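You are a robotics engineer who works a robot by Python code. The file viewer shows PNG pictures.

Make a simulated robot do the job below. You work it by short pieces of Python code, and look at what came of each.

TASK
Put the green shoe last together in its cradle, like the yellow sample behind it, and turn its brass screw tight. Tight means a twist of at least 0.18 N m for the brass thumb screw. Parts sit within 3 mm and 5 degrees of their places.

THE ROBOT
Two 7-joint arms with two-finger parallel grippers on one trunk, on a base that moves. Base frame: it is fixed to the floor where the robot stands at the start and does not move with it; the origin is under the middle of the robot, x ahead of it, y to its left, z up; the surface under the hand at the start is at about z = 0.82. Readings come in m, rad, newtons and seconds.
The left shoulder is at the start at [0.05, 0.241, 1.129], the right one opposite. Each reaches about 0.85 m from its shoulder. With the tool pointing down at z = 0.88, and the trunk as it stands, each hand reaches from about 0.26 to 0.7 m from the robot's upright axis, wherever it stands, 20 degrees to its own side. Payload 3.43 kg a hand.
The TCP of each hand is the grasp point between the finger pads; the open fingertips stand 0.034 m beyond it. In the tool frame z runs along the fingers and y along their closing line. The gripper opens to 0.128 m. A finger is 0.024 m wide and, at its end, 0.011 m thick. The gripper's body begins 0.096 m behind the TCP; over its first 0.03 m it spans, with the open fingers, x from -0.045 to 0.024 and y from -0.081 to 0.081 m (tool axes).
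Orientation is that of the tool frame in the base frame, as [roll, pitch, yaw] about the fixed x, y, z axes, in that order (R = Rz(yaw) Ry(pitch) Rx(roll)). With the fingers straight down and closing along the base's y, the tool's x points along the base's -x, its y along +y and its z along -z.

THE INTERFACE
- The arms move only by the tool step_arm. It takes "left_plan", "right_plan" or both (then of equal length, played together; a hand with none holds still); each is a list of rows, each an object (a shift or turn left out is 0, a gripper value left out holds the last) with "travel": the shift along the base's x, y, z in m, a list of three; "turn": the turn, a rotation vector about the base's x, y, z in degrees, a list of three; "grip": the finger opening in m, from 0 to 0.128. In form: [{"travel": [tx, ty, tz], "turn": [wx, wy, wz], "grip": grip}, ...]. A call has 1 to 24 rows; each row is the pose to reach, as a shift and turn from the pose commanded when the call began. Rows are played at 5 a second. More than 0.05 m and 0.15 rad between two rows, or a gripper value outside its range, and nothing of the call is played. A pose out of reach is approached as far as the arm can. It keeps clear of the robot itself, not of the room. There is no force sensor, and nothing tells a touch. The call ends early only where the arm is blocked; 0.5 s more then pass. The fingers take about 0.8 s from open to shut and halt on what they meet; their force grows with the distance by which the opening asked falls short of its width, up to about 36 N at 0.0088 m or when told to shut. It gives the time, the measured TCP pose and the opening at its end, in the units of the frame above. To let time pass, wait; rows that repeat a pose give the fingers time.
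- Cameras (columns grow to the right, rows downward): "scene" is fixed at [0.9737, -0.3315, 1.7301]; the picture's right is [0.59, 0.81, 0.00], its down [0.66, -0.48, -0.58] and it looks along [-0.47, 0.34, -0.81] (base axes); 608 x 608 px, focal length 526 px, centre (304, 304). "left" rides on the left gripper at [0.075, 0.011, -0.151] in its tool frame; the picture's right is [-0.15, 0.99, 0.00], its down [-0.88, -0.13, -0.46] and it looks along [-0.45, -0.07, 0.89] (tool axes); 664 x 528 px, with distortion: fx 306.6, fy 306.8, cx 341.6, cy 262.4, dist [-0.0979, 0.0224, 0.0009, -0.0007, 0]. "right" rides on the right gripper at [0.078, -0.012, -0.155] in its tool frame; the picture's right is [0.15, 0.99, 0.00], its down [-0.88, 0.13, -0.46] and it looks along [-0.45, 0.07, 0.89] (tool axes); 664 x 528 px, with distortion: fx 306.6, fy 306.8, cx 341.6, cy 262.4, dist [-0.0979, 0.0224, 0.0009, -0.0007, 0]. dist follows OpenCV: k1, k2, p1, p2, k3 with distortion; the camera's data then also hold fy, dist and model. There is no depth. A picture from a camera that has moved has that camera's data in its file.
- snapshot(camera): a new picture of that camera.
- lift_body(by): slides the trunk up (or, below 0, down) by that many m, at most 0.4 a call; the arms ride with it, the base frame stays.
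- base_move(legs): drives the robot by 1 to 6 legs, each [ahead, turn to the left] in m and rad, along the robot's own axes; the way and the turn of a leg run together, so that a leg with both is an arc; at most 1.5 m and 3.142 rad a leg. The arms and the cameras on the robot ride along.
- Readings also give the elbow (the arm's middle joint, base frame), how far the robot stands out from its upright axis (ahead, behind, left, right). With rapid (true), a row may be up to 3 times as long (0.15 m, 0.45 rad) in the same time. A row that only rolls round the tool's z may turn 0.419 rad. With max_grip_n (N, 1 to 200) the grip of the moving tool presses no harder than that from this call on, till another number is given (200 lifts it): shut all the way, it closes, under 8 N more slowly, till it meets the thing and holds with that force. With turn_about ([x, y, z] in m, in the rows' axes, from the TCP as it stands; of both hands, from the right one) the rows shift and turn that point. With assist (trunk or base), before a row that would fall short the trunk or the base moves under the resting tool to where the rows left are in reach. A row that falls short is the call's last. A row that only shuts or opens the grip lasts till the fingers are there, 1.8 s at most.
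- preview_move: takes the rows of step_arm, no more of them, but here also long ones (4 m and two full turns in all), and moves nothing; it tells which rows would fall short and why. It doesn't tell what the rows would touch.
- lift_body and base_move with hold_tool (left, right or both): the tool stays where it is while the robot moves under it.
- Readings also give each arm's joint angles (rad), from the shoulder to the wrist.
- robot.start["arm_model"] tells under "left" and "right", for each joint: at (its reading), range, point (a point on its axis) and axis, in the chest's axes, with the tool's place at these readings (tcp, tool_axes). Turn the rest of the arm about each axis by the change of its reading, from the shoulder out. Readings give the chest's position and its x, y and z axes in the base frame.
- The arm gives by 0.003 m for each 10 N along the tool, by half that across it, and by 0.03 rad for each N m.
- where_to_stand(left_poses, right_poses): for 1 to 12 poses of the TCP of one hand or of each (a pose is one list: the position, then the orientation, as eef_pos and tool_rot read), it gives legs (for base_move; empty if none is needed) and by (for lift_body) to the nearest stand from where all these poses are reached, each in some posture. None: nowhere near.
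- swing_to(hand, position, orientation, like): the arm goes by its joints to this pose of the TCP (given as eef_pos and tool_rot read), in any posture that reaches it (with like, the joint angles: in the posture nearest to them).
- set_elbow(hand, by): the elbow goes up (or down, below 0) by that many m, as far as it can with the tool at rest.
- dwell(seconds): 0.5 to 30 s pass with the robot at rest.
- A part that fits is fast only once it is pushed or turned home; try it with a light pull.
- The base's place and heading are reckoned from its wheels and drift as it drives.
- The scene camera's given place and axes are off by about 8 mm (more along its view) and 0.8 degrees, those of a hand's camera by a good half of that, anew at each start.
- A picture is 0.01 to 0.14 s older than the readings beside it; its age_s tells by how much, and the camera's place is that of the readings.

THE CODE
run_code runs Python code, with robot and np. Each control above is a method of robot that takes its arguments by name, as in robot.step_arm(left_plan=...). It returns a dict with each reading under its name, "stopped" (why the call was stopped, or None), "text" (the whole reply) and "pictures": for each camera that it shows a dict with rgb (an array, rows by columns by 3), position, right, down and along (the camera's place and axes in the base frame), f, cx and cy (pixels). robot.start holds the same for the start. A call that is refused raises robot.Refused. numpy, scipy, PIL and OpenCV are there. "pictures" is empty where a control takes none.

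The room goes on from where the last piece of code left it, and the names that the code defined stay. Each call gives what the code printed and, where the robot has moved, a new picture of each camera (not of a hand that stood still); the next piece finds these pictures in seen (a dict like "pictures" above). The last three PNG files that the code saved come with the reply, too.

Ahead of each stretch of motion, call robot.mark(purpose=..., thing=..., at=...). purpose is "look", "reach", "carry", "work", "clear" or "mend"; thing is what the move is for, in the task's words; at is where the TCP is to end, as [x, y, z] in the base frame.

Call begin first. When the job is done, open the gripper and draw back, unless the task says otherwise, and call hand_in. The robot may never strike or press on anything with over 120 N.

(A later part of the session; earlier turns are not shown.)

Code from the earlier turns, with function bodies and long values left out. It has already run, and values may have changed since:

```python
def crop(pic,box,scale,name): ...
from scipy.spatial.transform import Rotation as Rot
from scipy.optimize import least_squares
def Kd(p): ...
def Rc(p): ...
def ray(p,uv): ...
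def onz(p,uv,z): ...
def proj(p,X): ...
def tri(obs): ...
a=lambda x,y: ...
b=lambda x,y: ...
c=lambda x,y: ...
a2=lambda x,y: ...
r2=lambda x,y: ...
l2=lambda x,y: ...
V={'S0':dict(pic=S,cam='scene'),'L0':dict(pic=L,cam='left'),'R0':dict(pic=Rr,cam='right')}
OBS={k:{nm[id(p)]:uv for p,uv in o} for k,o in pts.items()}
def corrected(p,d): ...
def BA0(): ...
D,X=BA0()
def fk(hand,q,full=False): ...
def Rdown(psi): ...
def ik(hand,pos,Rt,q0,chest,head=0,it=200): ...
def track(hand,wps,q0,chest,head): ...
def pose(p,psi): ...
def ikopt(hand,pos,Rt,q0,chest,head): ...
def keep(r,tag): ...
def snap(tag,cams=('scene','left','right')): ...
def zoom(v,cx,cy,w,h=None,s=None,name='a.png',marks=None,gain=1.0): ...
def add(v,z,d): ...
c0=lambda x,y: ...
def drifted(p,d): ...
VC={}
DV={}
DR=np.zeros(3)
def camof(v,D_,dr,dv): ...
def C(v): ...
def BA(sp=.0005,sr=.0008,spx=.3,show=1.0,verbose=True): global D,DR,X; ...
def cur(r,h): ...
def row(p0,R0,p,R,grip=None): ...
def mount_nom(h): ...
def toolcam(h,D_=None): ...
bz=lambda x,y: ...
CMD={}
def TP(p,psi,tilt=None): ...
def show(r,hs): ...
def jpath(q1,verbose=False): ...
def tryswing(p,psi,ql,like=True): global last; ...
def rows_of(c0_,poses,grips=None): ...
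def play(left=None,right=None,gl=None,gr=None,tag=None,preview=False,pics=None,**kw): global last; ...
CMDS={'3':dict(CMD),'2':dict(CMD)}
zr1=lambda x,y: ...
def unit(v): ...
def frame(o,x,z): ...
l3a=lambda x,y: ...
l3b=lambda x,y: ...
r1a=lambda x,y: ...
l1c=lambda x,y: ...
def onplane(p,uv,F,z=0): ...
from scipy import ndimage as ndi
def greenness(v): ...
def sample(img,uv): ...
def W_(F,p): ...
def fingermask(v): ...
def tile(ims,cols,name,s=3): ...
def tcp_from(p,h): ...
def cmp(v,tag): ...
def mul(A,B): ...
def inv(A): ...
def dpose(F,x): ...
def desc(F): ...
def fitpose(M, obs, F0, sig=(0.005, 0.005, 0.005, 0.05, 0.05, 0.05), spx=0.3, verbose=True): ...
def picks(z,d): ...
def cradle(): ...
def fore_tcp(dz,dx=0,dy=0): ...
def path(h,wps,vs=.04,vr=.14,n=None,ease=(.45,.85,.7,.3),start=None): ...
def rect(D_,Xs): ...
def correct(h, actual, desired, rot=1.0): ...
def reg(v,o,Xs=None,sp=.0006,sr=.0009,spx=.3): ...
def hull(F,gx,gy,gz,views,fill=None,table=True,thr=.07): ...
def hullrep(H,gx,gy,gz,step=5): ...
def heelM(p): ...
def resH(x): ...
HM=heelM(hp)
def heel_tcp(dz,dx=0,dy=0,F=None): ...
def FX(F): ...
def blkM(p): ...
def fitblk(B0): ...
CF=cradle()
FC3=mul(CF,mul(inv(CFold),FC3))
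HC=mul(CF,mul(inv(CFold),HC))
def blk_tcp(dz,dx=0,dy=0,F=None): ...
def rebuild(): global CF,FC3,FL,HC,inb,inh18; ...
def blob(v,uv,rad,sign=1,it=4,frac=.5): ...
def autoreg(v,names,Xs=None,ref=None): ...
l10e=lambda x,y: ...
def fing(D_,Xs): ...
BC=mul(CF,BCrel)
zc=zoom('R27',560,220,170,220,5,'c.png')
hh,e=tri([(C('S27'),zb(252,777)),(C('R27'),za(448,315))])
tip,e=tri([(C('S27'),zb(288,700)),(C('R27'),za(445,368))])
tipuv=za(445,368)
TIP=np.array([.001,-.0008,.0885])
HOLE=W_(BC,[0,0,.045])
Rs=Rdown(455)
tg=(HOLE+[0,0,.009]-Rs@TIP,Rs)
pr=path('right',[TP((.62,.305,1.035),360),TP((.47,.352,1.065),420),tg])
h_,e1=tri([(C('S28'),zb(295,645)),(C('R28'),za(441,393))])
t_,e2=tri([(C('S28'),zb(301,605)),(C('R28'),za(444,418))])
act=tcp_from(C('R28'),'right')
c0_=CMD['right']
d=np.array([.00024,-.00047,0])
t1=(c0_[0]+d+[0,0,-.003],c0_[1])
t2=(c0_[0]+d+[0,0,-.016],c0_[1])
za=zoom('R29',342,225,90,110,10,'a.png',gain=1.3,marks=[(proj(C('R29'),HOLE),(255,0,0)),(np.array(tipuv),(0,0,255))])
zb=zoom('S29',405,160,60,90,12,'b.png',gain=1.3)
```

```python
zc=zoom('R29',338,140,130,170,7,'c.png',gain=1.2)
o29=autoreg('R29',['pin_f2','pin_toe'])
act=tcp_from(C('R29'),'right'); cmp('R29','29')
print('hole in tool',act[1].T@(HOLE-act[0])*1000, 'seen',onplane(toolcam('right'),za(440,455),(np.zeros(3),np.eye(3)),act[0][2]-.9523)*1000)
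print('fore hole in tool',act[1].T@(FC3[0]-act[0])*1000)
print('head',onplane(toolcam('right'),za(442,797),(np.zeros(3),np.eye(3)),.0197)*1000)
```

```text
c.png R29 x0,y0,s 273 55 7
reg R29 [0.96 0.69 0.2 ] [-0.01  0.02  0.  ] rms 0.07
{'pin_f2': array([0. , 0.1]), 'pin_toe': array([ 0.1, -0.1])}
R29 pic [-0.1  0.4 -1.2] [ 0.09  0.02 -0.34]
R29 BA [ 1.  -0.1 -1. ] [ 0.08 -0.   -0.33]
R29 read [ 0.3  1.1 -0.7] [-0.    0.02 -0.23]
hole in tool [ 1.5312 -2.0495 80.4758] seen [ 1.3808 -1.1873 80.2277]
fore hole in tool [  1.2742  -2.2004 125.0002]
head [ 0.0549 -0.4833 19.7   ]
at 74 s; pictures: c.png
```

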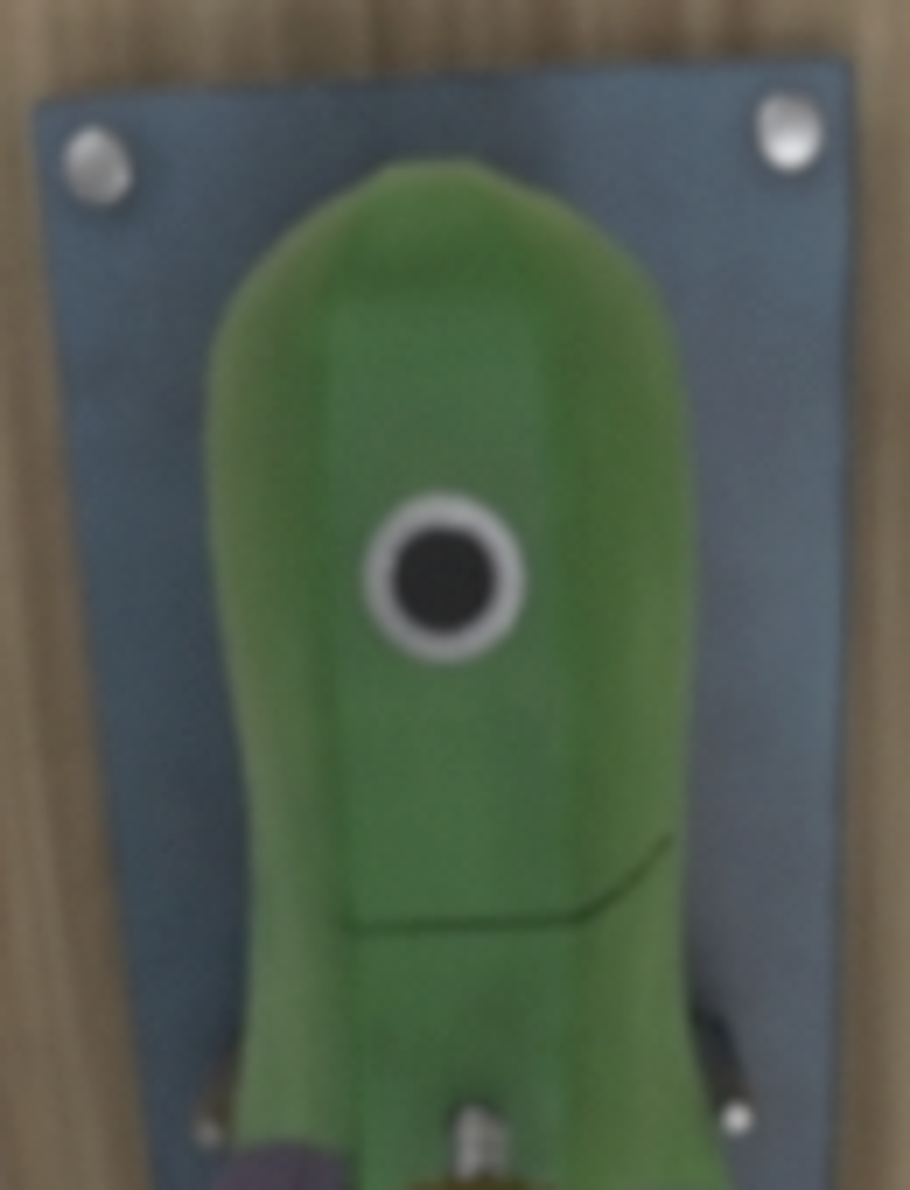

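```python
XS={**X,'th':W_(HC,HM['thimble'])}
o29.update(picks(zc,dict(bolt_near_heel=(97,166),bolt_far_heel=(789,131),pin_n2=(208,1132),th=(444,579))))
reg('R29',o29,XS,sp=.001,sr=.001); print({k:(proj(C('R29'),XS[k])[0]-o29[k]).round(1) for k in o29})
act=tcp_from(C('R29'),'right'); cmp('R29','29')
ht=act[1].T@((FC3[0]+HOLE)/2-act[0]); print('axis in tool',ht*1000)
sh=act[1]@np.array([ht[0]-.00005,ht[1]+.00045,0]); sh[2]=0; shy=act[1]@np.array([.0002,ht[1]+.0011,0]); shy[2]=0; print(sh,shy)
c0_=CMD['right']; dz=.9985-act[0][2]; print(dz)
r=play(right=path('right',[(c0_[0]+shy+[0,0,-.004],c0_[1]),(c0_[0]+sh+[0,0,-.022],c0_[1]),(c0_[0]+sh+[0,0,dz],c0_[1])],vs=.005),tag='30',pics=('right','scene')); cmp('R30','30')
za=zoom('R30',342,225,110,110,10,'a.png',gain=1.3,marks=[(proj(C('R30'),HOLE),(255,0,0))])
zb=zoom('S30',405,160,60,90,12,'b.png',gain=1.3)
zc=zoom('R30',335,150,160,200,5,'c.png',gain=1.2)
```

```text
reg R29 [ 0.67  1.16 -0.02] [ 0.03  0.05 -0.03] rms 0.21
{'pin_f2': array([ 0.1, -0.1]), 'pin_toe': array([ 0.1, -0.2]), 'bolt_near_heel': array([-0., -0.]), 'bolt_far_heel': array([-0. , -0.4]), 'pin_n2': array([0.2, 0.3]), 'th': array([-0.2,  0.4])}
R29 pic [-0.1  0.4 -1.2] [ 0.09  0.02 -0.34]
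R29 BA [ 0.9 -0.3 -0.7] [ 0.12 -0.   -0.29]
R29 read [ 0.3  1.1 -0.7] [-0.    0.02 -0.23]
axis in tool [  1.5678  -1.9569 103.0926]
[-0.0016  0.0014  0.    ] [-0.0009  0.0001  0.    ]
-0.03438075115940353
right t 76.0 pos [0.3769 0.3814 0.999 ] err mm [-0.1  1.6 -0.2] rot err deg [-0.    0.02 -0.23] grip 0.025 q [ 1.75 -0.24 -1.42  1.19  1.69 -1.74 -2.74]
R30 pic [-0.4 -1.3  0.5] [-0.03  0.05 -0.28]
R30 BA [-0.4 -1.3  0.5] [-0.03  0.05 -0.28]
R30 read [-0.1  1.6 -0.2] [-0.    0.02 -0.23]
a.png R30 x0,y0,s 287 170 10
b.png S30 x0,y0,s 375 115 12
c.png R30 x0,y0,s 255 50 5
at 76 s; pictures: scene, right, a.png, b.png, c.png
```

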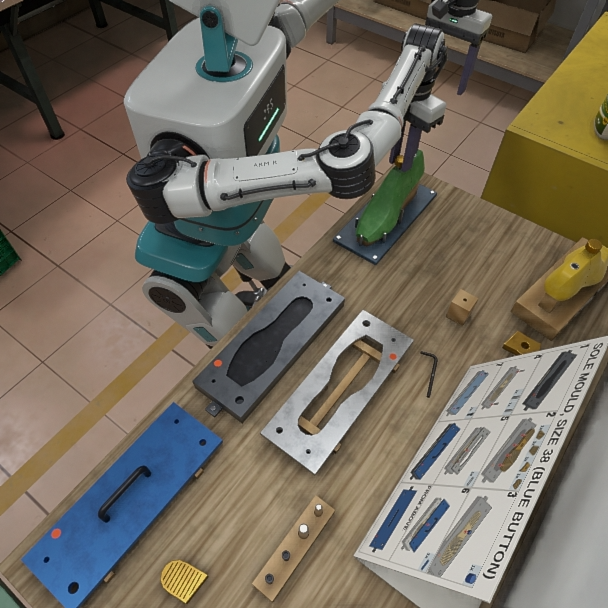

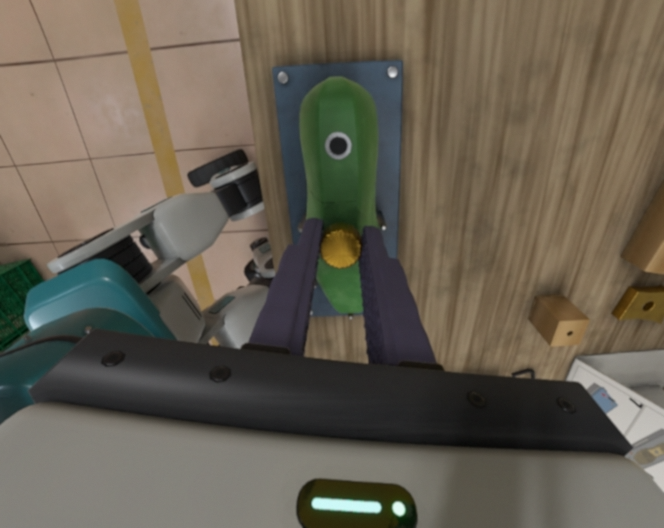

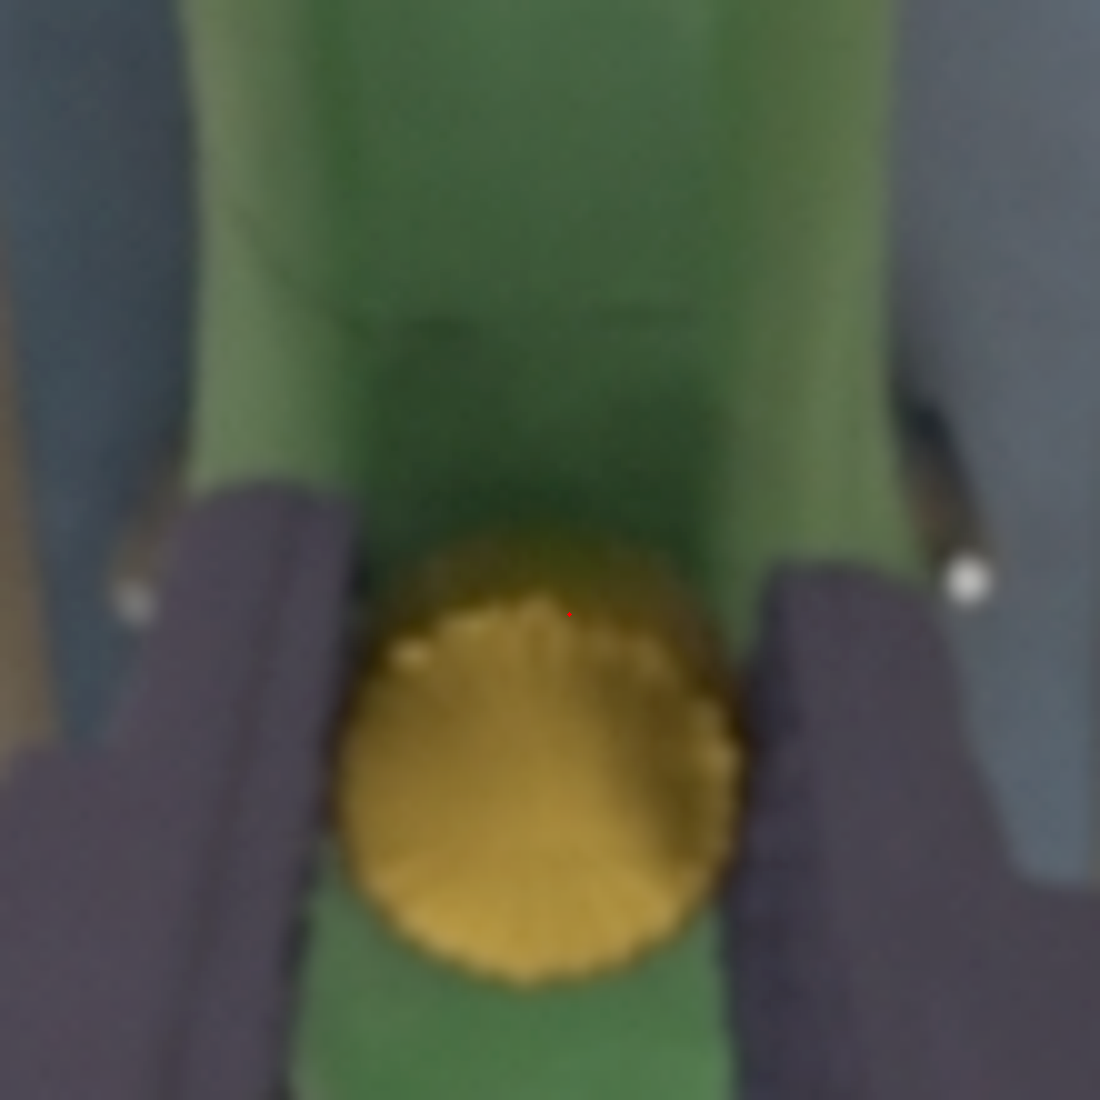

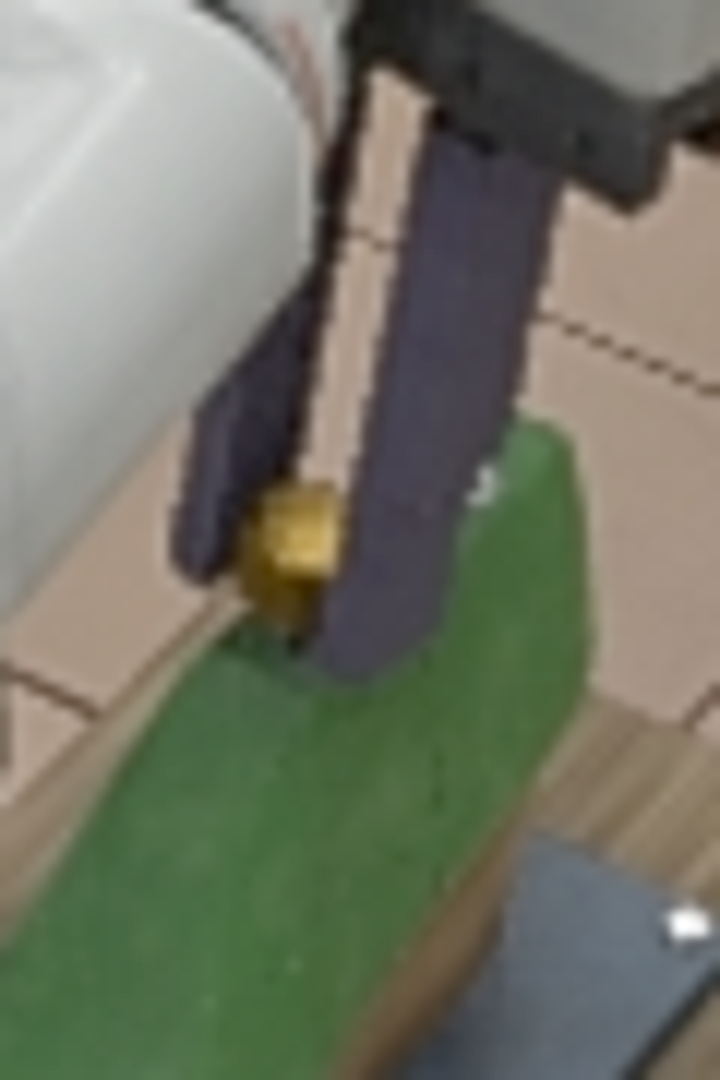

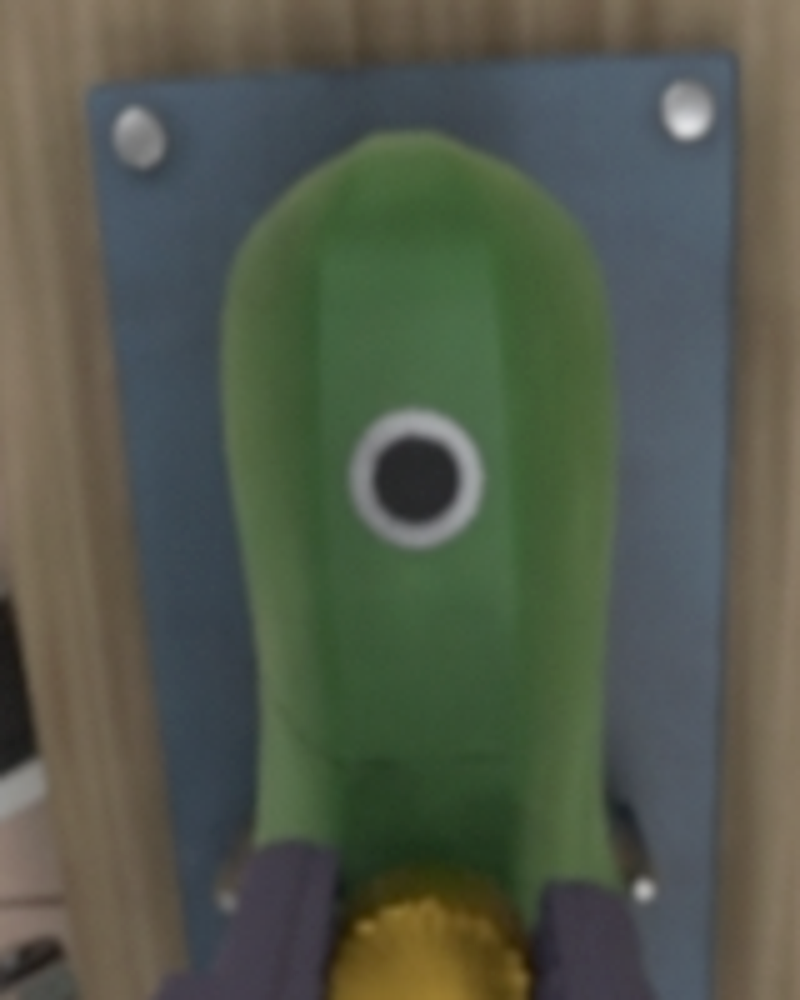

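```python
o30={**picks(zc,dict(bolt_near_heel=(139,137),bolt_far_heel=(687,110),th=(416,479))),**picks(za,dict(pin_n2=(135,603),pin_f2=(968,581)))}
reg('R30',o30,XS,sp=.001,sr=.001); print({k:(proj(C('R30'),XS[k])[0]-o30[k]).round(1) for k in o30})
act=tcp_from(C('R30'),'right'); cmp('R30','30')
AXp=(FC3[0]+HOLE)/2
ht=act[1].T@(AXp-act[0]); print('axis in tool',ht*1000,'tcp',act[0],'head',onplane(toolcam('right'),za(541,795),(np.zeros(3),np.eye(3)),.0197)*1000)
sh=act[1]@np.array([ht[0]-.00005,ht[1]+.0004,0]); sh[2]=0; print(sh)
robot.mark(purpose='work',thing='brass thumb screw',at=[float(AXp[0]),float(AXp[1]),0.989])
c0_=CMD['right']; t1=(c0_[0]+sh*.7+[0,0,.9915-act[0][2]],c0_[1])
r=play(right=path('right',[t1],vs=.0025),gr=0.0,max_grip_n=20,tag='31',pics=('right','scene')); cmp('R31','31')
def measure(v,cands=('bolt_near_heel','bolt_far_heel','bolt_near_toe','bolt_far_toe','pin_toe','pin_f1','pin_n1','pin_f2','pin_n2')):
    pass
za=zoom('R31',342,225,110,110,10,'a.png',gain=1.3)
zc=zoom('R31',335,150,160,200,5,'c.png',gain=1.2)
```

```text
reg R30 [ 0.94 -0.84  0.16] [ 0.07  0.05 -0.02] rms 0.22
{'bolt_near_heel': array([0.1, 0. ]), 'bolt_far_heel': array([-0. , -0.4]), 'th': array([-0.2,  0.4]), 'pin_n2': array([ 0.2, -0.2]), 'pin_f2': array([ 0.1, -0.2])}
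R30 pic [-0.4 -1.3  0.5] [-0.03  0.05 -0.28]
R30 BA [ 0.4 -0.2 -0.1] [ 0.05  0.03 -0.25]
R30 read [-0.1  1.6 -0.2] [-0.    0.02 -0.23]
axis in tool [ 0.0423  0.0399 69.3074] tcp [0.3774 0.3796 0.9991] head [ 0.1789 -0.563  19.7   ]
[0.0004 0.     0.    ]
right t 77.3 pos [0.3789 0.3789 0.993 ] err mm [ 1.6 -1.   1.4] rot err deg [-0.    0.02 -0.23] grip 0.0247 q [ 1.74 -0.24 -1.42  1.2   1.68 -1.73 -2.74]
R31 pic [1.1 0.  3.6] [-0.05 -0.03 -0.37]
R31 BA [1.1 0.  3.6] [-0.05 -0.03 -0.37]
R31 read [ 1.6 -1.   1.4] [-0.    0.02 -0.23]
a.png R31 x0,y0,s 287 170 10
c.png R31 x0,y0,s 255 50 5
at 77 s; pictures: scene, right, a.png, c.png
```

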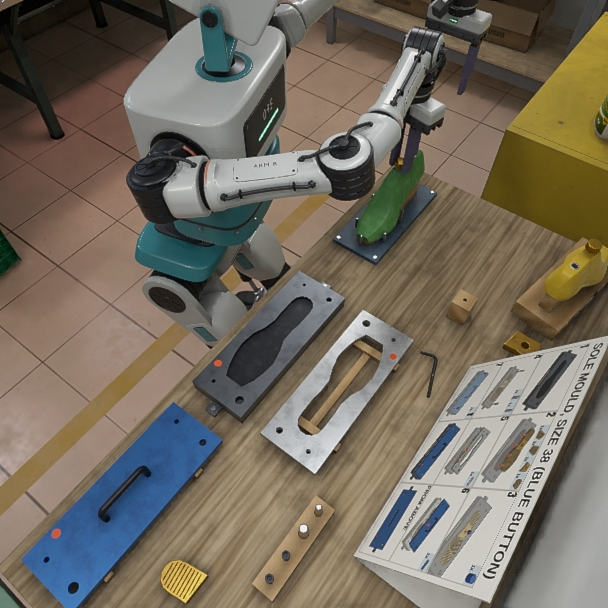

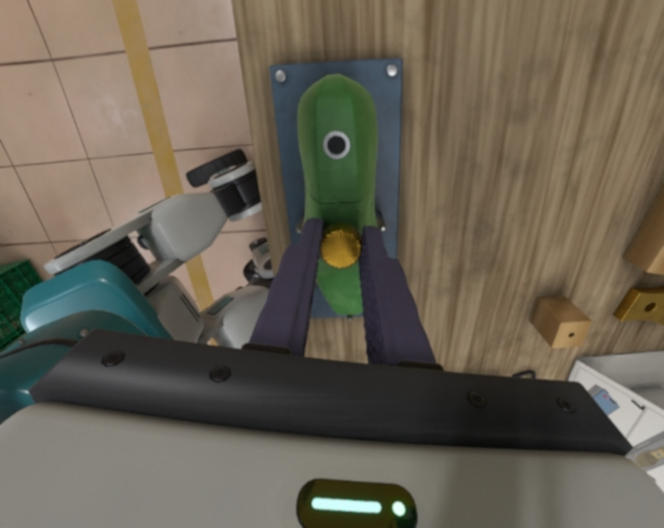

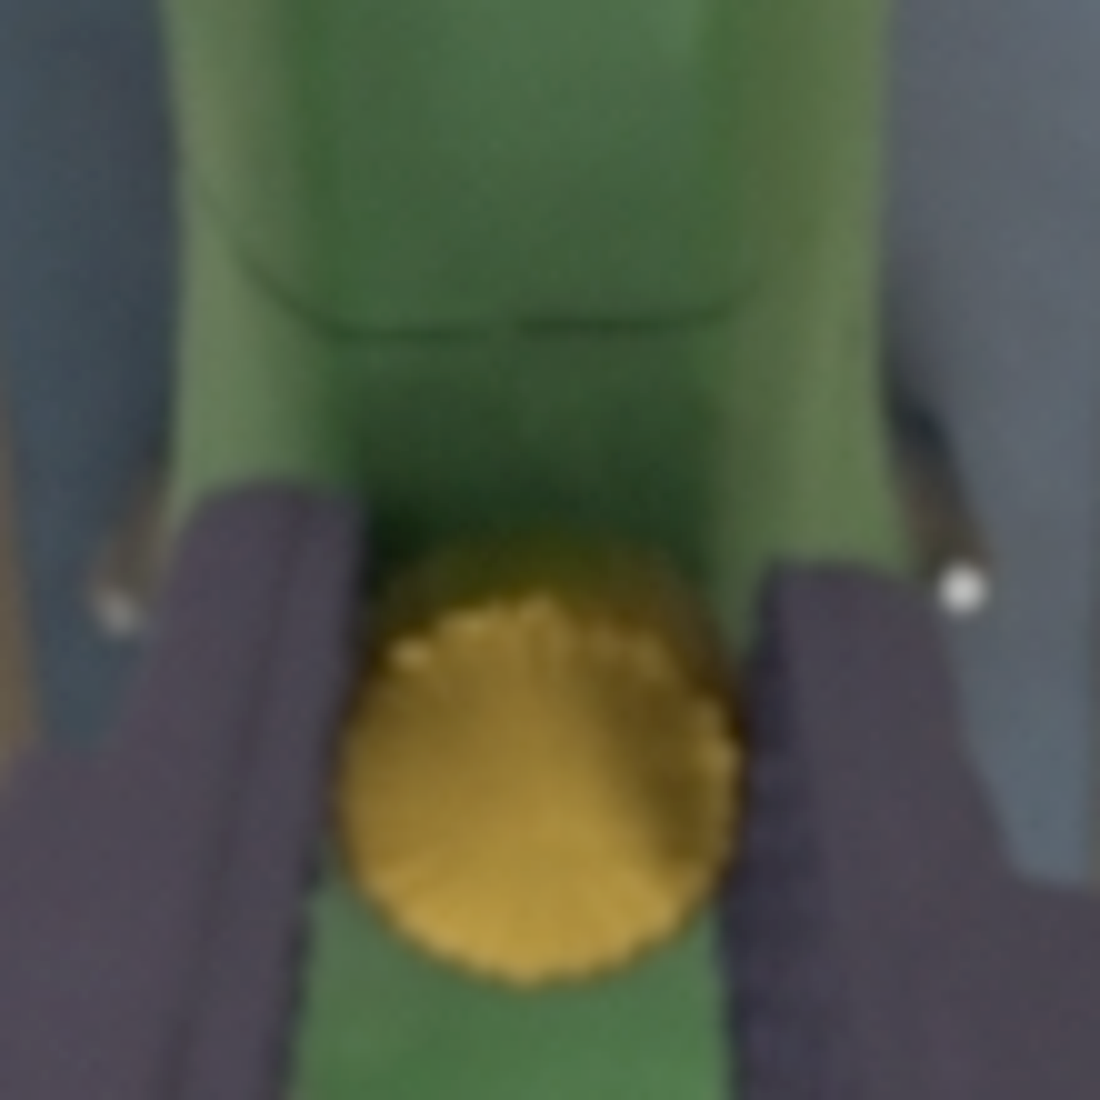

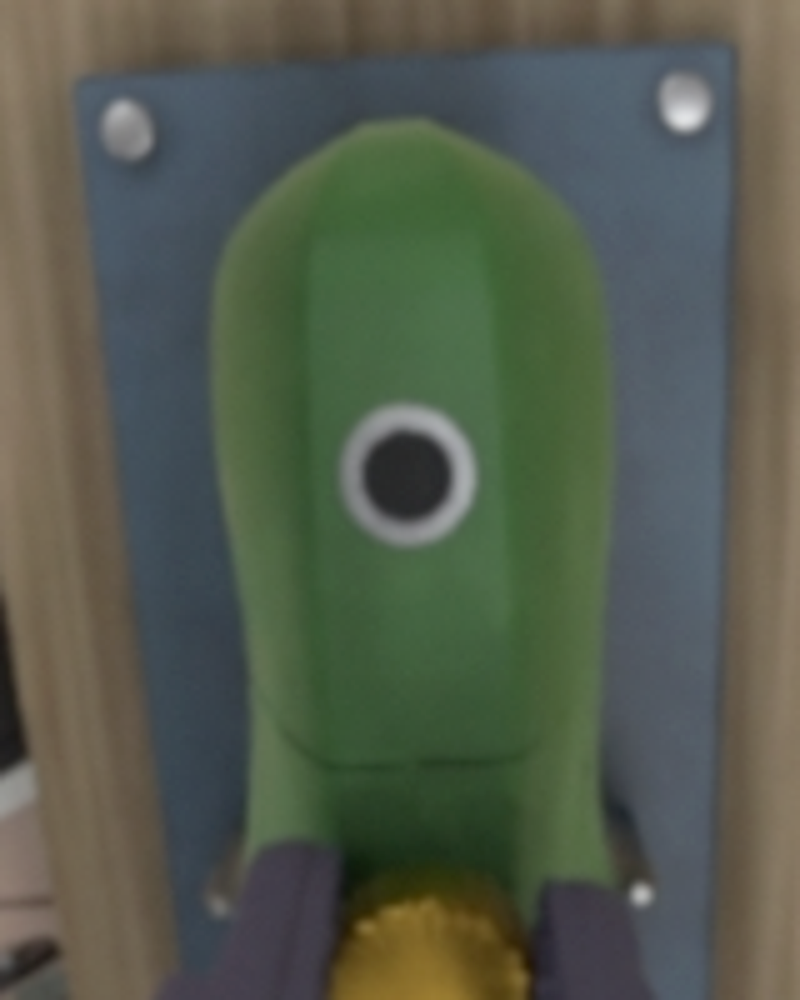

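```python
o31={**picks(zc,dict(bolt_near_heel=(127,129),bolt_far_heel=(685,101),th=(408,475))),**picks(za,dict(pin_n2=(118,611),pin_f2=(962,591)))}
def state(v,o):
    reg(v,o,XS,sp=.001,sr=.001); print({k:(proj(C(v),XS[k])[0]-o[k]).round(1) for k in o})
    act=tcp_from(C(v),'right'); cmp(v,v[1:]); print('tcp',act[0],'off axis',((act[0]-AXp)[:2]*1000).round(2),'cmd',CMD['right'][0]); return act
act=state('R31',o31)
PSI=[455.]
def roll(deg,step=22.,pre=None,**kw):
    c=pre or CMD['right']; n=int(np.ceil(abs(deg)/step)); w=np.ones(n)
    if n>=4: n+=1; w=np.ones(n); w[0]=.55; w[-1]=.45
    an=np.cumsum(w)/w.sum()*deg
    pl=([c] if pre else [])+[(c[0],Rot.from_rotvec(-c[1][:,2]*np.radians(a_)).as_matrix()@c[1]) for a_ in an]
    PSI.append(PSI[-1]+deg); return play(right=pl,**kw)
print('cmd axis',CMD['right'][1][:,2])
```

```text
reg R31 [-0.27  0.55  1.01] [ 0.05  0.05 -0.04] rms 0.34
{'bolt_near_heel': array([0.1, 0.1]), 'bolt_far_heel': array([-0.1, -0.4]), 'th': array([-0.4,  0.6]), 'pin_n2': array([ 0.2, -0. ]), 'pin_f2': array([ 0.3, -0.4])}
R31 pic [1.1 0.  3.6] [-0.05 -0.03 -0.37]
R31 BA [ 1.2 -0.8  2.9] [ 0.   -0.05 -0.31]
R31 read [ 1.6 -1.   1.4] [-0.    0.02 -0.23]
tcp [0.3785 0.379  0.9945] off axis [ 1.03 -0.69] cmd [0.3773 0.3799 0.9916]
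cmd axis [ 0.  0. -1.]
at 77 s; pictures: none, as the robot has not moved
```

```python
c=(CMD['right'][0]+[-.0007,.0005,0],CMD['right'][1])
r=roll(-120,pre=c,tag='32',pics=('right','scene')); cmp('R32','32')
za=zoom('R32',342,235,260,200,4,'a.png',gain=1.3,marks=[(proj(C('R32'),[XS[k] for k in XS if k[:3] in('bol','pin','th')]),(255,0,0))])
zb=zoom('S32',405,160,60,90,12,'b.png',gain=1.3)
```

```text
right t 79.3 pos [0.3788 0.379  0.9927] err mm [ 2.2 -1.4  1.1] rot err deg [-0.24  0.11  0.08] grip 0.0247 q [ 1.79 -0.23 -1.49  1.2   1.76 -1.67 -0.66]
R32 pic [ 0.1 -0.7  2.5] [-0.07 -0.01 -0.01]
R32 BA [ 0.1 -0.7  2.5] [-0.07 -0.01 -0.01]
R32 read [ 2.2 -1.4  1.1] [-0.24  0.11  0.08]
a.png R32 x0,y0,s 212 135 4
b.png S32 x0,y0,s 375 115 12
at 79 s; pictures: scene, right, a.png, b.png
```

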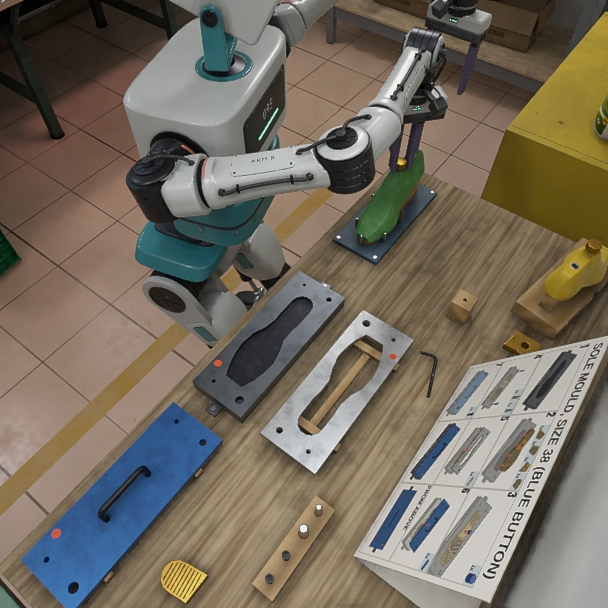

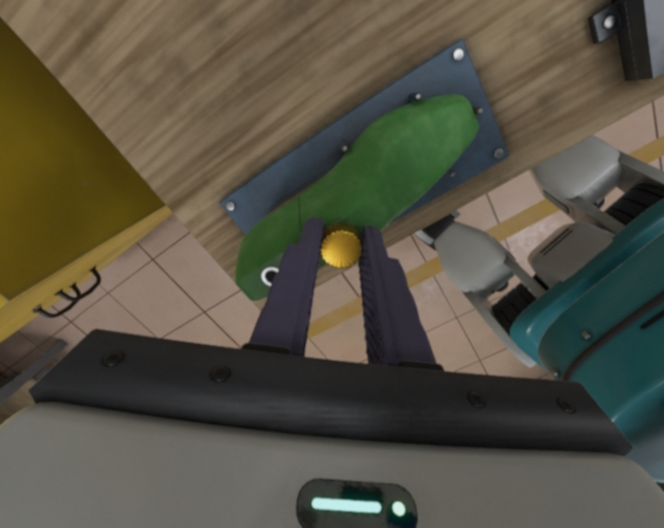

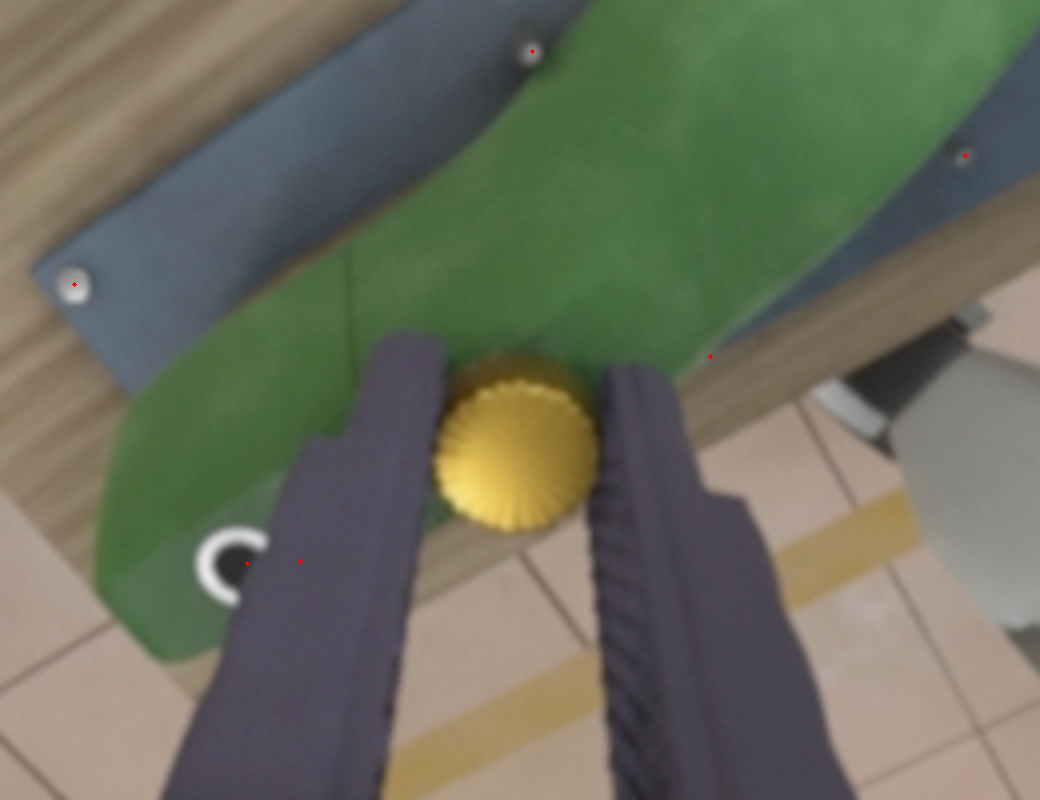

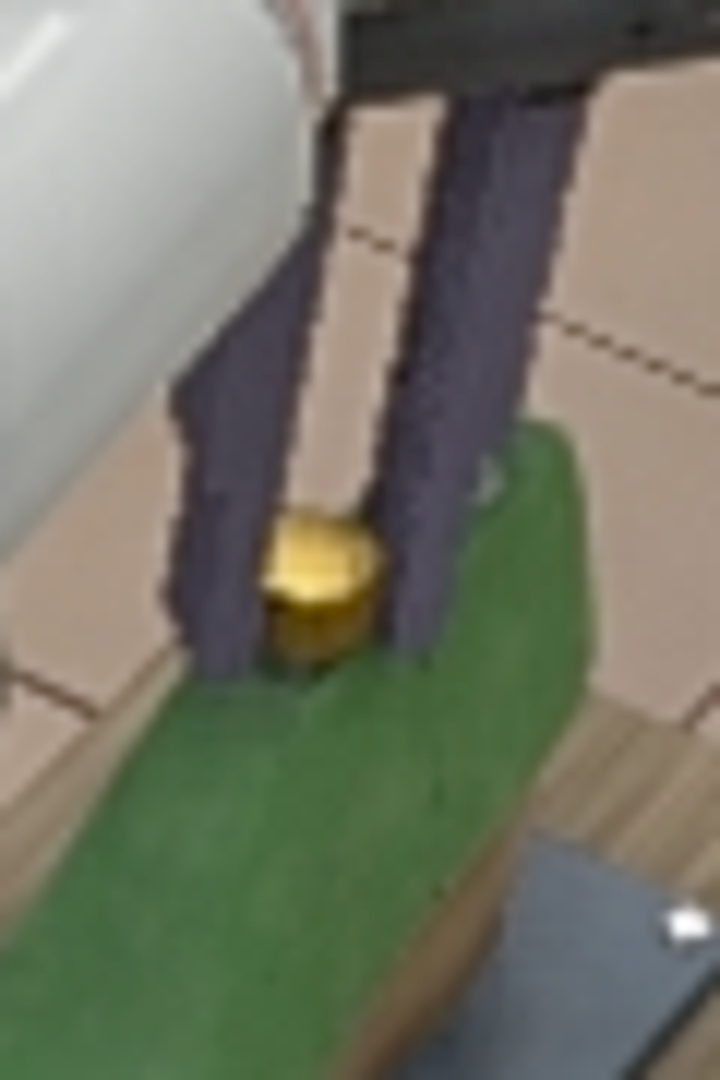

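```python
o32=autoreg('R32',['bolt_far_heel','bolt_far_toe','pin_f2','pin_f1','pin_toe','pin_n1'])
act=state('R32',o32)
def headfit(v,guess=None):
    # centre of the head's top face from its yellow outline (lower half and sides), in px
    im=V[v]['pic']['rgb'].astype(float); y=(im[...,0]-im[...,2])
    c=np.array(guess if guess is not None else (340.6,249.2)); pts_=[]
    for a_ in np.radians(np.arange(20,161,5)):
        rr=np.arange(13,26,.1); p=c+np.outer(rr,[np.cos(a_),np.sin(a_)]); s_=sample(y,p); mid=(s_[:20].mean()+s_[-20:].mean())/2
        i=np.nonzero(s_>mid)[0].max(); pts_.append(p[i])
    pts_=np.array(pts_); s=least_squares(lambda x:np.hypot((pts_[:,0]-x[0])/20.6,(pts_[:,1]-x[1])/19.2)*20-20,c,loss='soft_l1',f_scale=.3); return s.x
for v in ('R27','R28','R29','R30','R31','R32'): print(v,headfit(v))
def polar(v,c,r0=8,r1=21):
    g=V[v]['pic']['rgb'].astype(float)[...,:2].mean(2); an=np.radians(np.arange(0,360,1.)); rr=np.arange(r0,r1,.25)
    P_=np.array([sample(g,np.c_[c[0]+r_*np.cos(an)*1.03,c[1]+r_*np.sin(an)*.96]) for r_ in rr]); return P_
def knurl(v,N=None):
    P_=polar(v,headfit(v),13,19); p=np.log(P_).mean(0); p=p-ndi.gaussian_filter1d(p,5,mode='wrap'); F=np.fft.rfft(p)
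    return F
for v in ('R26','R27','R28','R29','R30','R31','R32'):
    F=knurl(v); k=np.argsort(-np.abs(F[15:45]))[:3]+15; print(v,k,np.abs(F[k]).round(2),np.degrees(np.angle(F[k])).round())
```

```text
reg R32 [ 0.2  -0.86  0.56] [ 0.01 -0.03  0.04] rms 0.34
{'bolt_far_heel': array([-0.4, -0.7]), 'bolt_far_toe': array([0. , 0.4]), 'pin_f2': array([0.2, 0.3]), 'pin_f1': array([-0.1, -0. ]), 'pin_toe': array([-0.3, -0.1]), 'pin_n1': array([ 0.6, -0.2])}
reg R32 [ 0.2  -0.86  0.56] [ 0.01 -0.03  0.04] rms 0.34
{'bolt_far_heel': array([-0.4, -0.7]), 'bolt_far_toe': array([0. , 0.4]), 'pin_f2': array([0.2, 0.3]), 'pin_f1': array([-0.1, -0. ]), 'pin_toe': array([-0.3, -0.1]), 'pin_n1': array([ 0.6, -0.2])}
R32 pic [ 0.1 -0.7  2.5] [-0.07 -0.01 -0.01]
R32 BA [ 0.6 -0.9  1.6] [-0.06 -0.02 -0.06]
R32 read [ 2.2 -1.4  1.1] [-0.24  0.11  0.08]
tcp [0.3772 0.3794 0.9932] off axis [-0.26 -0.32] cmd [0.3766 0.3804 0.9916]
R27 [340.3912 247.9878]
R28 [340.1375 248.0487]
R29 [340.2768 248.035 ]
R30 [340.3372 248.0889]
R31 [340.3152 248.0633]
R32 [340.3356 247.6455]
R26 [22 23 24] [2.6  2.5  1.35] [  87. -170. -144.]
R27 [23 22 27] [3.2  2.54 1.59] [-157.   89.  -36.]
R28 [17 22 18] [1.85 1.55 1.42] [ 65.  18. 164.]
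R29 [17 18 22] [1.9  1.46 1.4 ] [ 63. 172.  29.]
R30 [17 18 22] [1.72 1.61 1.26] [  67. -179.   26.]
R31 [17 18 26] [1.65 1.56 1.29] [  69.  180. -147.]
R32 [22 27 19] [1.78 1.62 1.52] [128. -71.  18.]
at 79 s; pictures: none, as the robot has not moved
```

```python
c=(CMD['right'][0]+[.0003,0,-.0017],CMD['right'][1])
r=roll(-195,pre=c,tag='33',pics=('right','scene')); cmp('R33','33'); print(r['text'].split('\n')[11:13])
za=zoom('R33',342,200,340,300,3,'a.png',gain=1.3,marks=[(proj(C('R33'),[XS[k] for k in XS if k[:3] in('bol','pin','th')]),(255,0,0))])
zb=zoom('S33',405,160,60,90,12,'b.png',gain=1.3)
```

```text
right t 81.9 pos [0.3781 0.3803 0.9935] err mm [ 1.2 -0.1  3.6] rot err deg [-0.01 -0.07 -0.08] grip 0.0247 q [ 1.99 -0.24 -1.74  1.2   2.04 -1.49  2.68]
R33 pic [ 0.7 -0.6  3.8] [ 0.11 -0.05 -0.18]
R33 BA [ 0.7 -0.6  3.8] [ 0.11 -0.05 -0.18]
R33 read [ 1.2 -0.1  3.6] [-0.01 -0.07 -0.08]
["right joints allow a turn about the tool's z of: [0.349, -5.76]", 'trunk travel left (down, up): [-0.3, 0.101]']
a.png R33 x0,y0,s 172 50 3
b.png S33 x0,y0,s 375 115 12
at 82 s; pictures: scene, right, a.png, b.png
```

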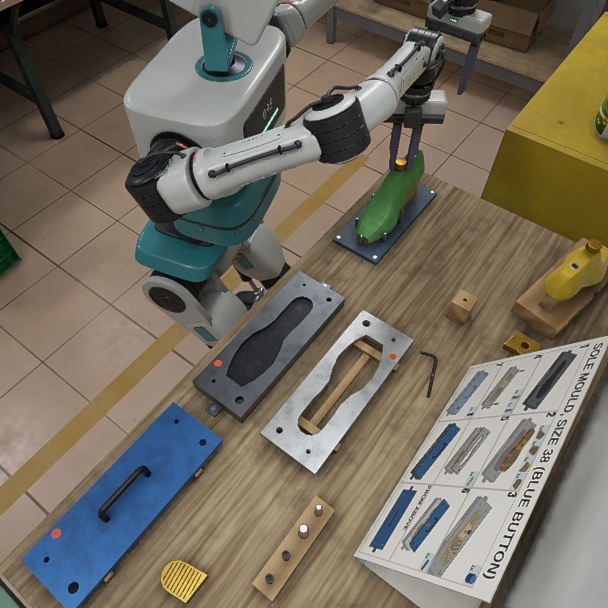

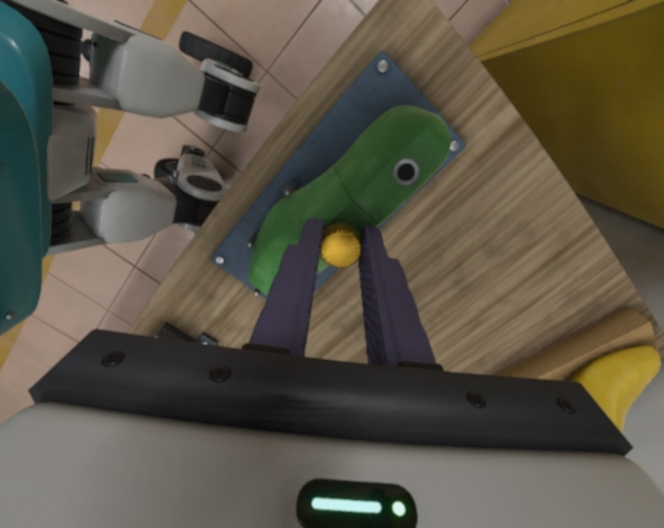

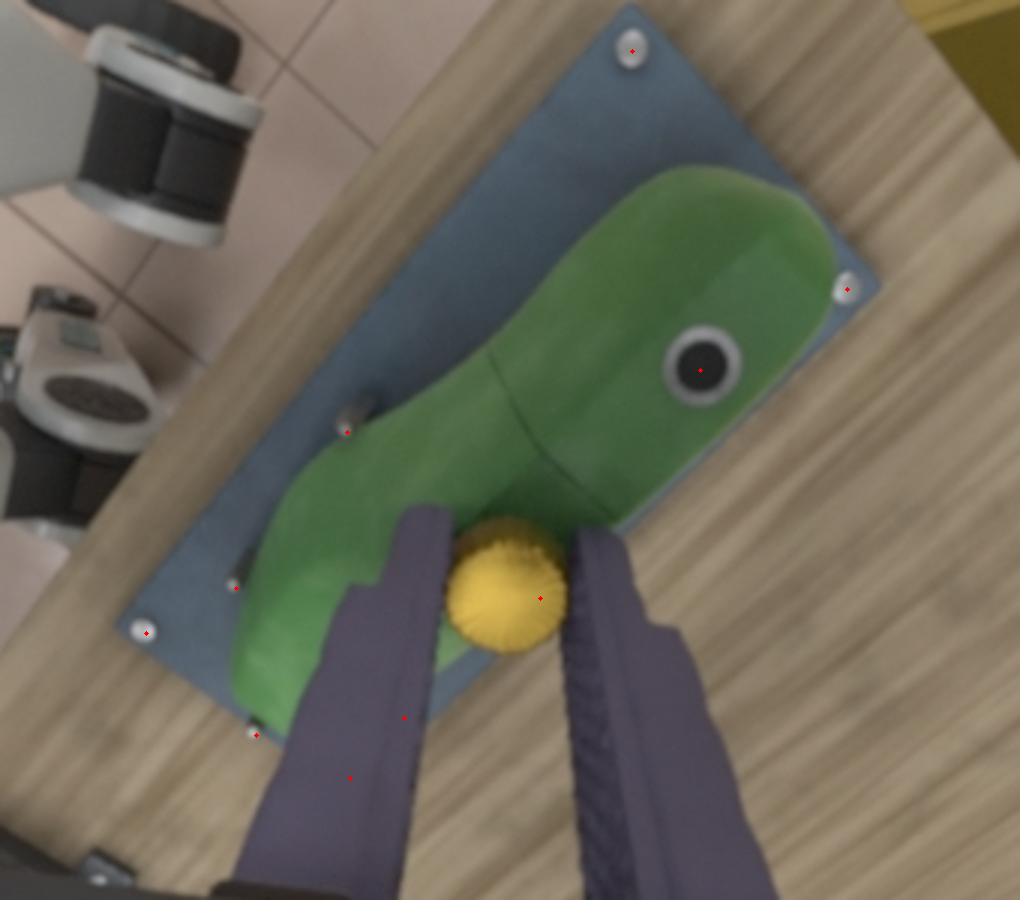

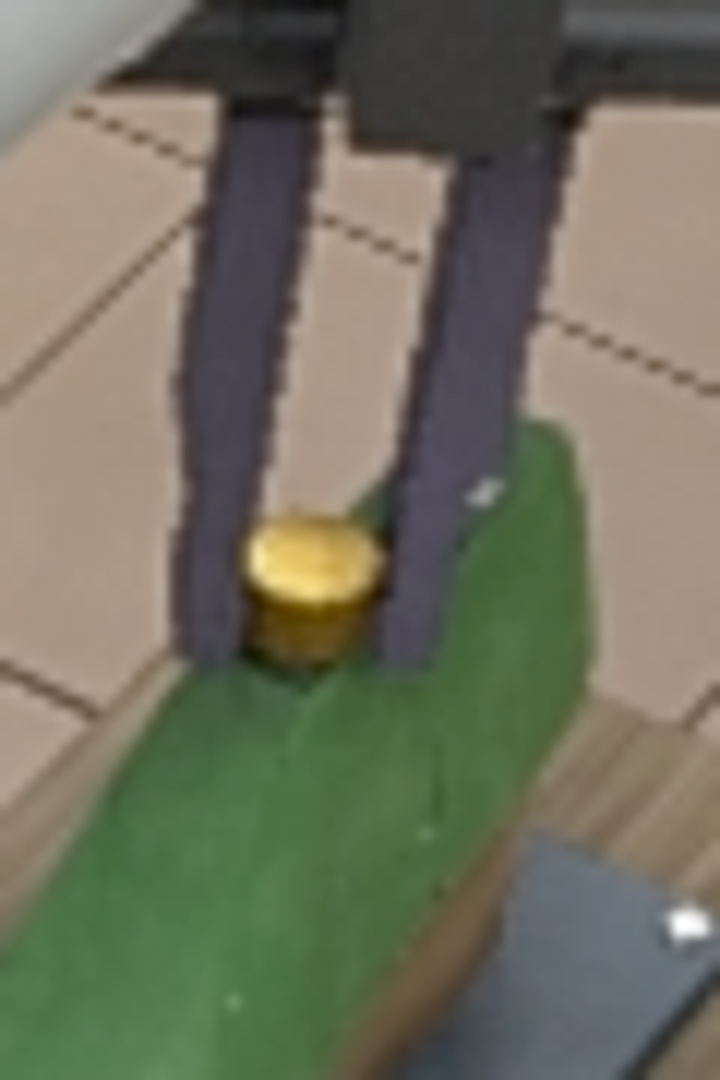

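```python
def woodmask(v):
    im=ndi.gaussian_filter(V[v]['pic']['rgb'].astype(float),(1,1,0)); R_,G_,B_=im[...,0],im[...,1],im[...,2]
    m=((R_-G_)/R_>.05)&((R_-G_)/R_<.22)&((G_-B_)/G_>.12)&((G_-B_)/G_<.4)&(R_>50)
    yy,xx=np.mgrid[:528,:664]; m&=yy<(331+.09*(xx-100)-4)
    return ndi.binary_erosion(ndi.binary_opening(ndi.binary_closing(m,iterations=1),iterations=2),iterations=5)
gxx,gyy=np.meshgrid(np.arange(-.33,.16,.001),np.arange(.065,.36,.001),indexing='ij')
PG=W_(CF,np.c_[gxx.ravel(),gyy.ravel(),np.zeros(gxx.size)+.0005])
def ortho(v,cam):
    u=proj(cam,PG); c_=(PG-cam['position'])@Rc(cam); g=np.log(V[v]['pic']['rgb'].astype(float).mean(2)+5)
    ok=(u[:,0]>3)&(u[:,0]<660)&(u[:,1]>3)&(u[:,1]<500)&(c_[:,2]>.05)&(np.hypot(c_[:,0],c_[:,1])/c_[:,2]<1.6)
    ok&=sample(WM[v].astype(float),u)>.99
    I=sample(g,u).reshape(gxx.shape); return ndi.gaussian_filter(I,1.0)-ndi.gaussian_filter(I,4),ok.reshape(gxx.shape)
WM={}
def dense(v,ref,o,wpts=1.0):
    for k in (v,ref):
        if k not in WM: WM[k]=woodmask(k)
    I0,m0=ortho(ref,C(ref)); d0=DV.get(v,np.zeros(6)); _,m1=ortho(v,camof(v,D,DR,d0))
    m=m0&m1&(np.hypot(*(PG[:,:2]-[.684,.287]).T).reshape(gxx.shape)>.09); m=ndi.binary_erosion(m,iterations=5); s0=I0[m].std()
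    P3=np.array([XS[k] for k in o]); uv=np.array(list(o.values()))
    def f(d):
        cam=camof(v,D,DR,d/1000); I,_=ortho(v,cam); a_=I[m]
        return np.r_[d/np.array([1.5]*3+[1.5]*3),(a_/a_.std()-I0[m]/s0)*.45,((proj(cam,P3)-uv)/.3).ravel()*wpts]
    s=least_squares(f,d0*1000,diff_step=None,x_scale=1,jac='2-point',loss='soft_l1',max_nfev=15) if False else None
    d=d0*1000
    for it in range(6):
        r0=f(d); J=np.array([(f(d+np.eye(6)[i]*.2)-f(d-np.eye(6)[i]*.2))/.4 for i in range(6)]).T; w=1/np.sqrt(1+r0**2)
        d=d-np.linalg.solve(J.T@(J*w[:,None]),J.T@(r0*w))
    DV[v]=d/1000; VC[v]=camof(v,D,DR,d/1000); I,_=ortho(v,VC[v]); act=tcp_from(VC[v],'right')
    print(v,'n',m.sum(),'ncc',np.corrcoef(I[m],I0[m])[0,1].round(3),'tcp',(act[0]*1000).round(2),'tilt',(act[1][:2,2]*57.3).round(2),'yaw err',np.degrees(Rot.from_matrix(act[1]@CMDS[v[1:]]['right'][1].T).as_rotvec())[2].round(3),'pts rms',np.sqrt(((proj(VC[v],P3)-uv)**2).mean()).round(2))
    return act
o33=picks(za,dict(bolt_near_heel=(632,47),bolt_far_heel=(846,288),pin_n2=(345,428),pin_n1=(233,585),bolt_near_toe=(143,630),pin_toe=(253,733)))
reg('R33',o33,XS,sp=.001,sr=.001)
o30b={k:v for k,v in o30.items() if k!='th'}; o31b={k:v for k,v in o31.items() if k!='th'}
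print('R30',tcp_from(C('R30'),'right')[0]*1000)
for v,o in (('R31',o31b),('R32',o32),('R33',o33)): dense(v,'R30',o); print(headfit(v))
```

```text
reg R33 [0.47 0.64 0.77] [-0.01  0.04 -0.08] rms 0.2
R30 [377.4241 379.6388 999.0987]
R31 n 76567 ncc 0.994 tcp [378.49 379.24 994.68] tilt [0.05 0.  ] yaw err -0.284 pts rms 0.2
[340.3152 248.0633]
R32 n 35606 ncc 0.993 tcp [376.42 379.09 994.43] tilt [0.  0.1] yaw err 0.083 pts rms 0.78
[340.3356 247.6455]
R33 n 52761 ncc 0.987 tcp [378.63 380.02 993.9 ] tilt [0.11 0.08] yaw err 0.013 pts rms 0.28
[340.4677 247.4161]
at 82 s; pictures: none, as the robot has not moved
```

```python
def rollposes(c,deg,step=23.3):
    n=int(np.ceil(abs(deg)/step)); w=np.ones(n)
    if n>=4: n+=1; w=np.ones(n); w[0]=.55; w[-1]=.45
    return [(c[0],Rot.from_rotvec(np.array([0,0,1.])*np.radians(a_)).as_matrix()@c[1]) for a_ in np.cumsum(w)/w.sum()*deg]
cc=np.array([.3772,.3800])
c1=(np.r_[cc,.9932],CMD['right'][1]); c2=(np.r_[cc,.9915],CMD['right'][1])
pl=[c1,c1,c2]+rollposes(c2,320)
r=play(right=pl,gr=[0,.036],tag='34',pics=('right','scene')); cmp('R34','34')
za=zoom('R34',342,225,110,110,10,'a.png',gain=1.3)
zc=zoom('R34',335,150,160,200,5,'c.png',gain=1.2)
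zb=zoom('S34',405,160,60,90,12,'b.png',gain=1.3)
```

```text
right t 86.2 pos [0.3783 0.3805 0.9918] err mm [1.1 0.5 0.3] rot err deg [-0.23 -0.01  0.04] grip 0.036 q [ 1.74 -0.24 -1.43  1.2   1.69 -1.73 -2.84]
R34 pic [ 1.7 -2.  -0.6] [-0.19 -0.07  0.07]
R34 BA [ 1.7 -2.  -0.6] [-0.19 -0.07  0.07]
R34 read [1.1 0.5 0.3] [-0.23 -0.01  0.04]
a.png R34 x0,y0,s 287 170 10
c.png R34 x0,y0,s 255 50 5
b.png S34 x0,y0,s 375 115 12
at 86 s; pictures: scene, right, a.png, c.png, b.png
```

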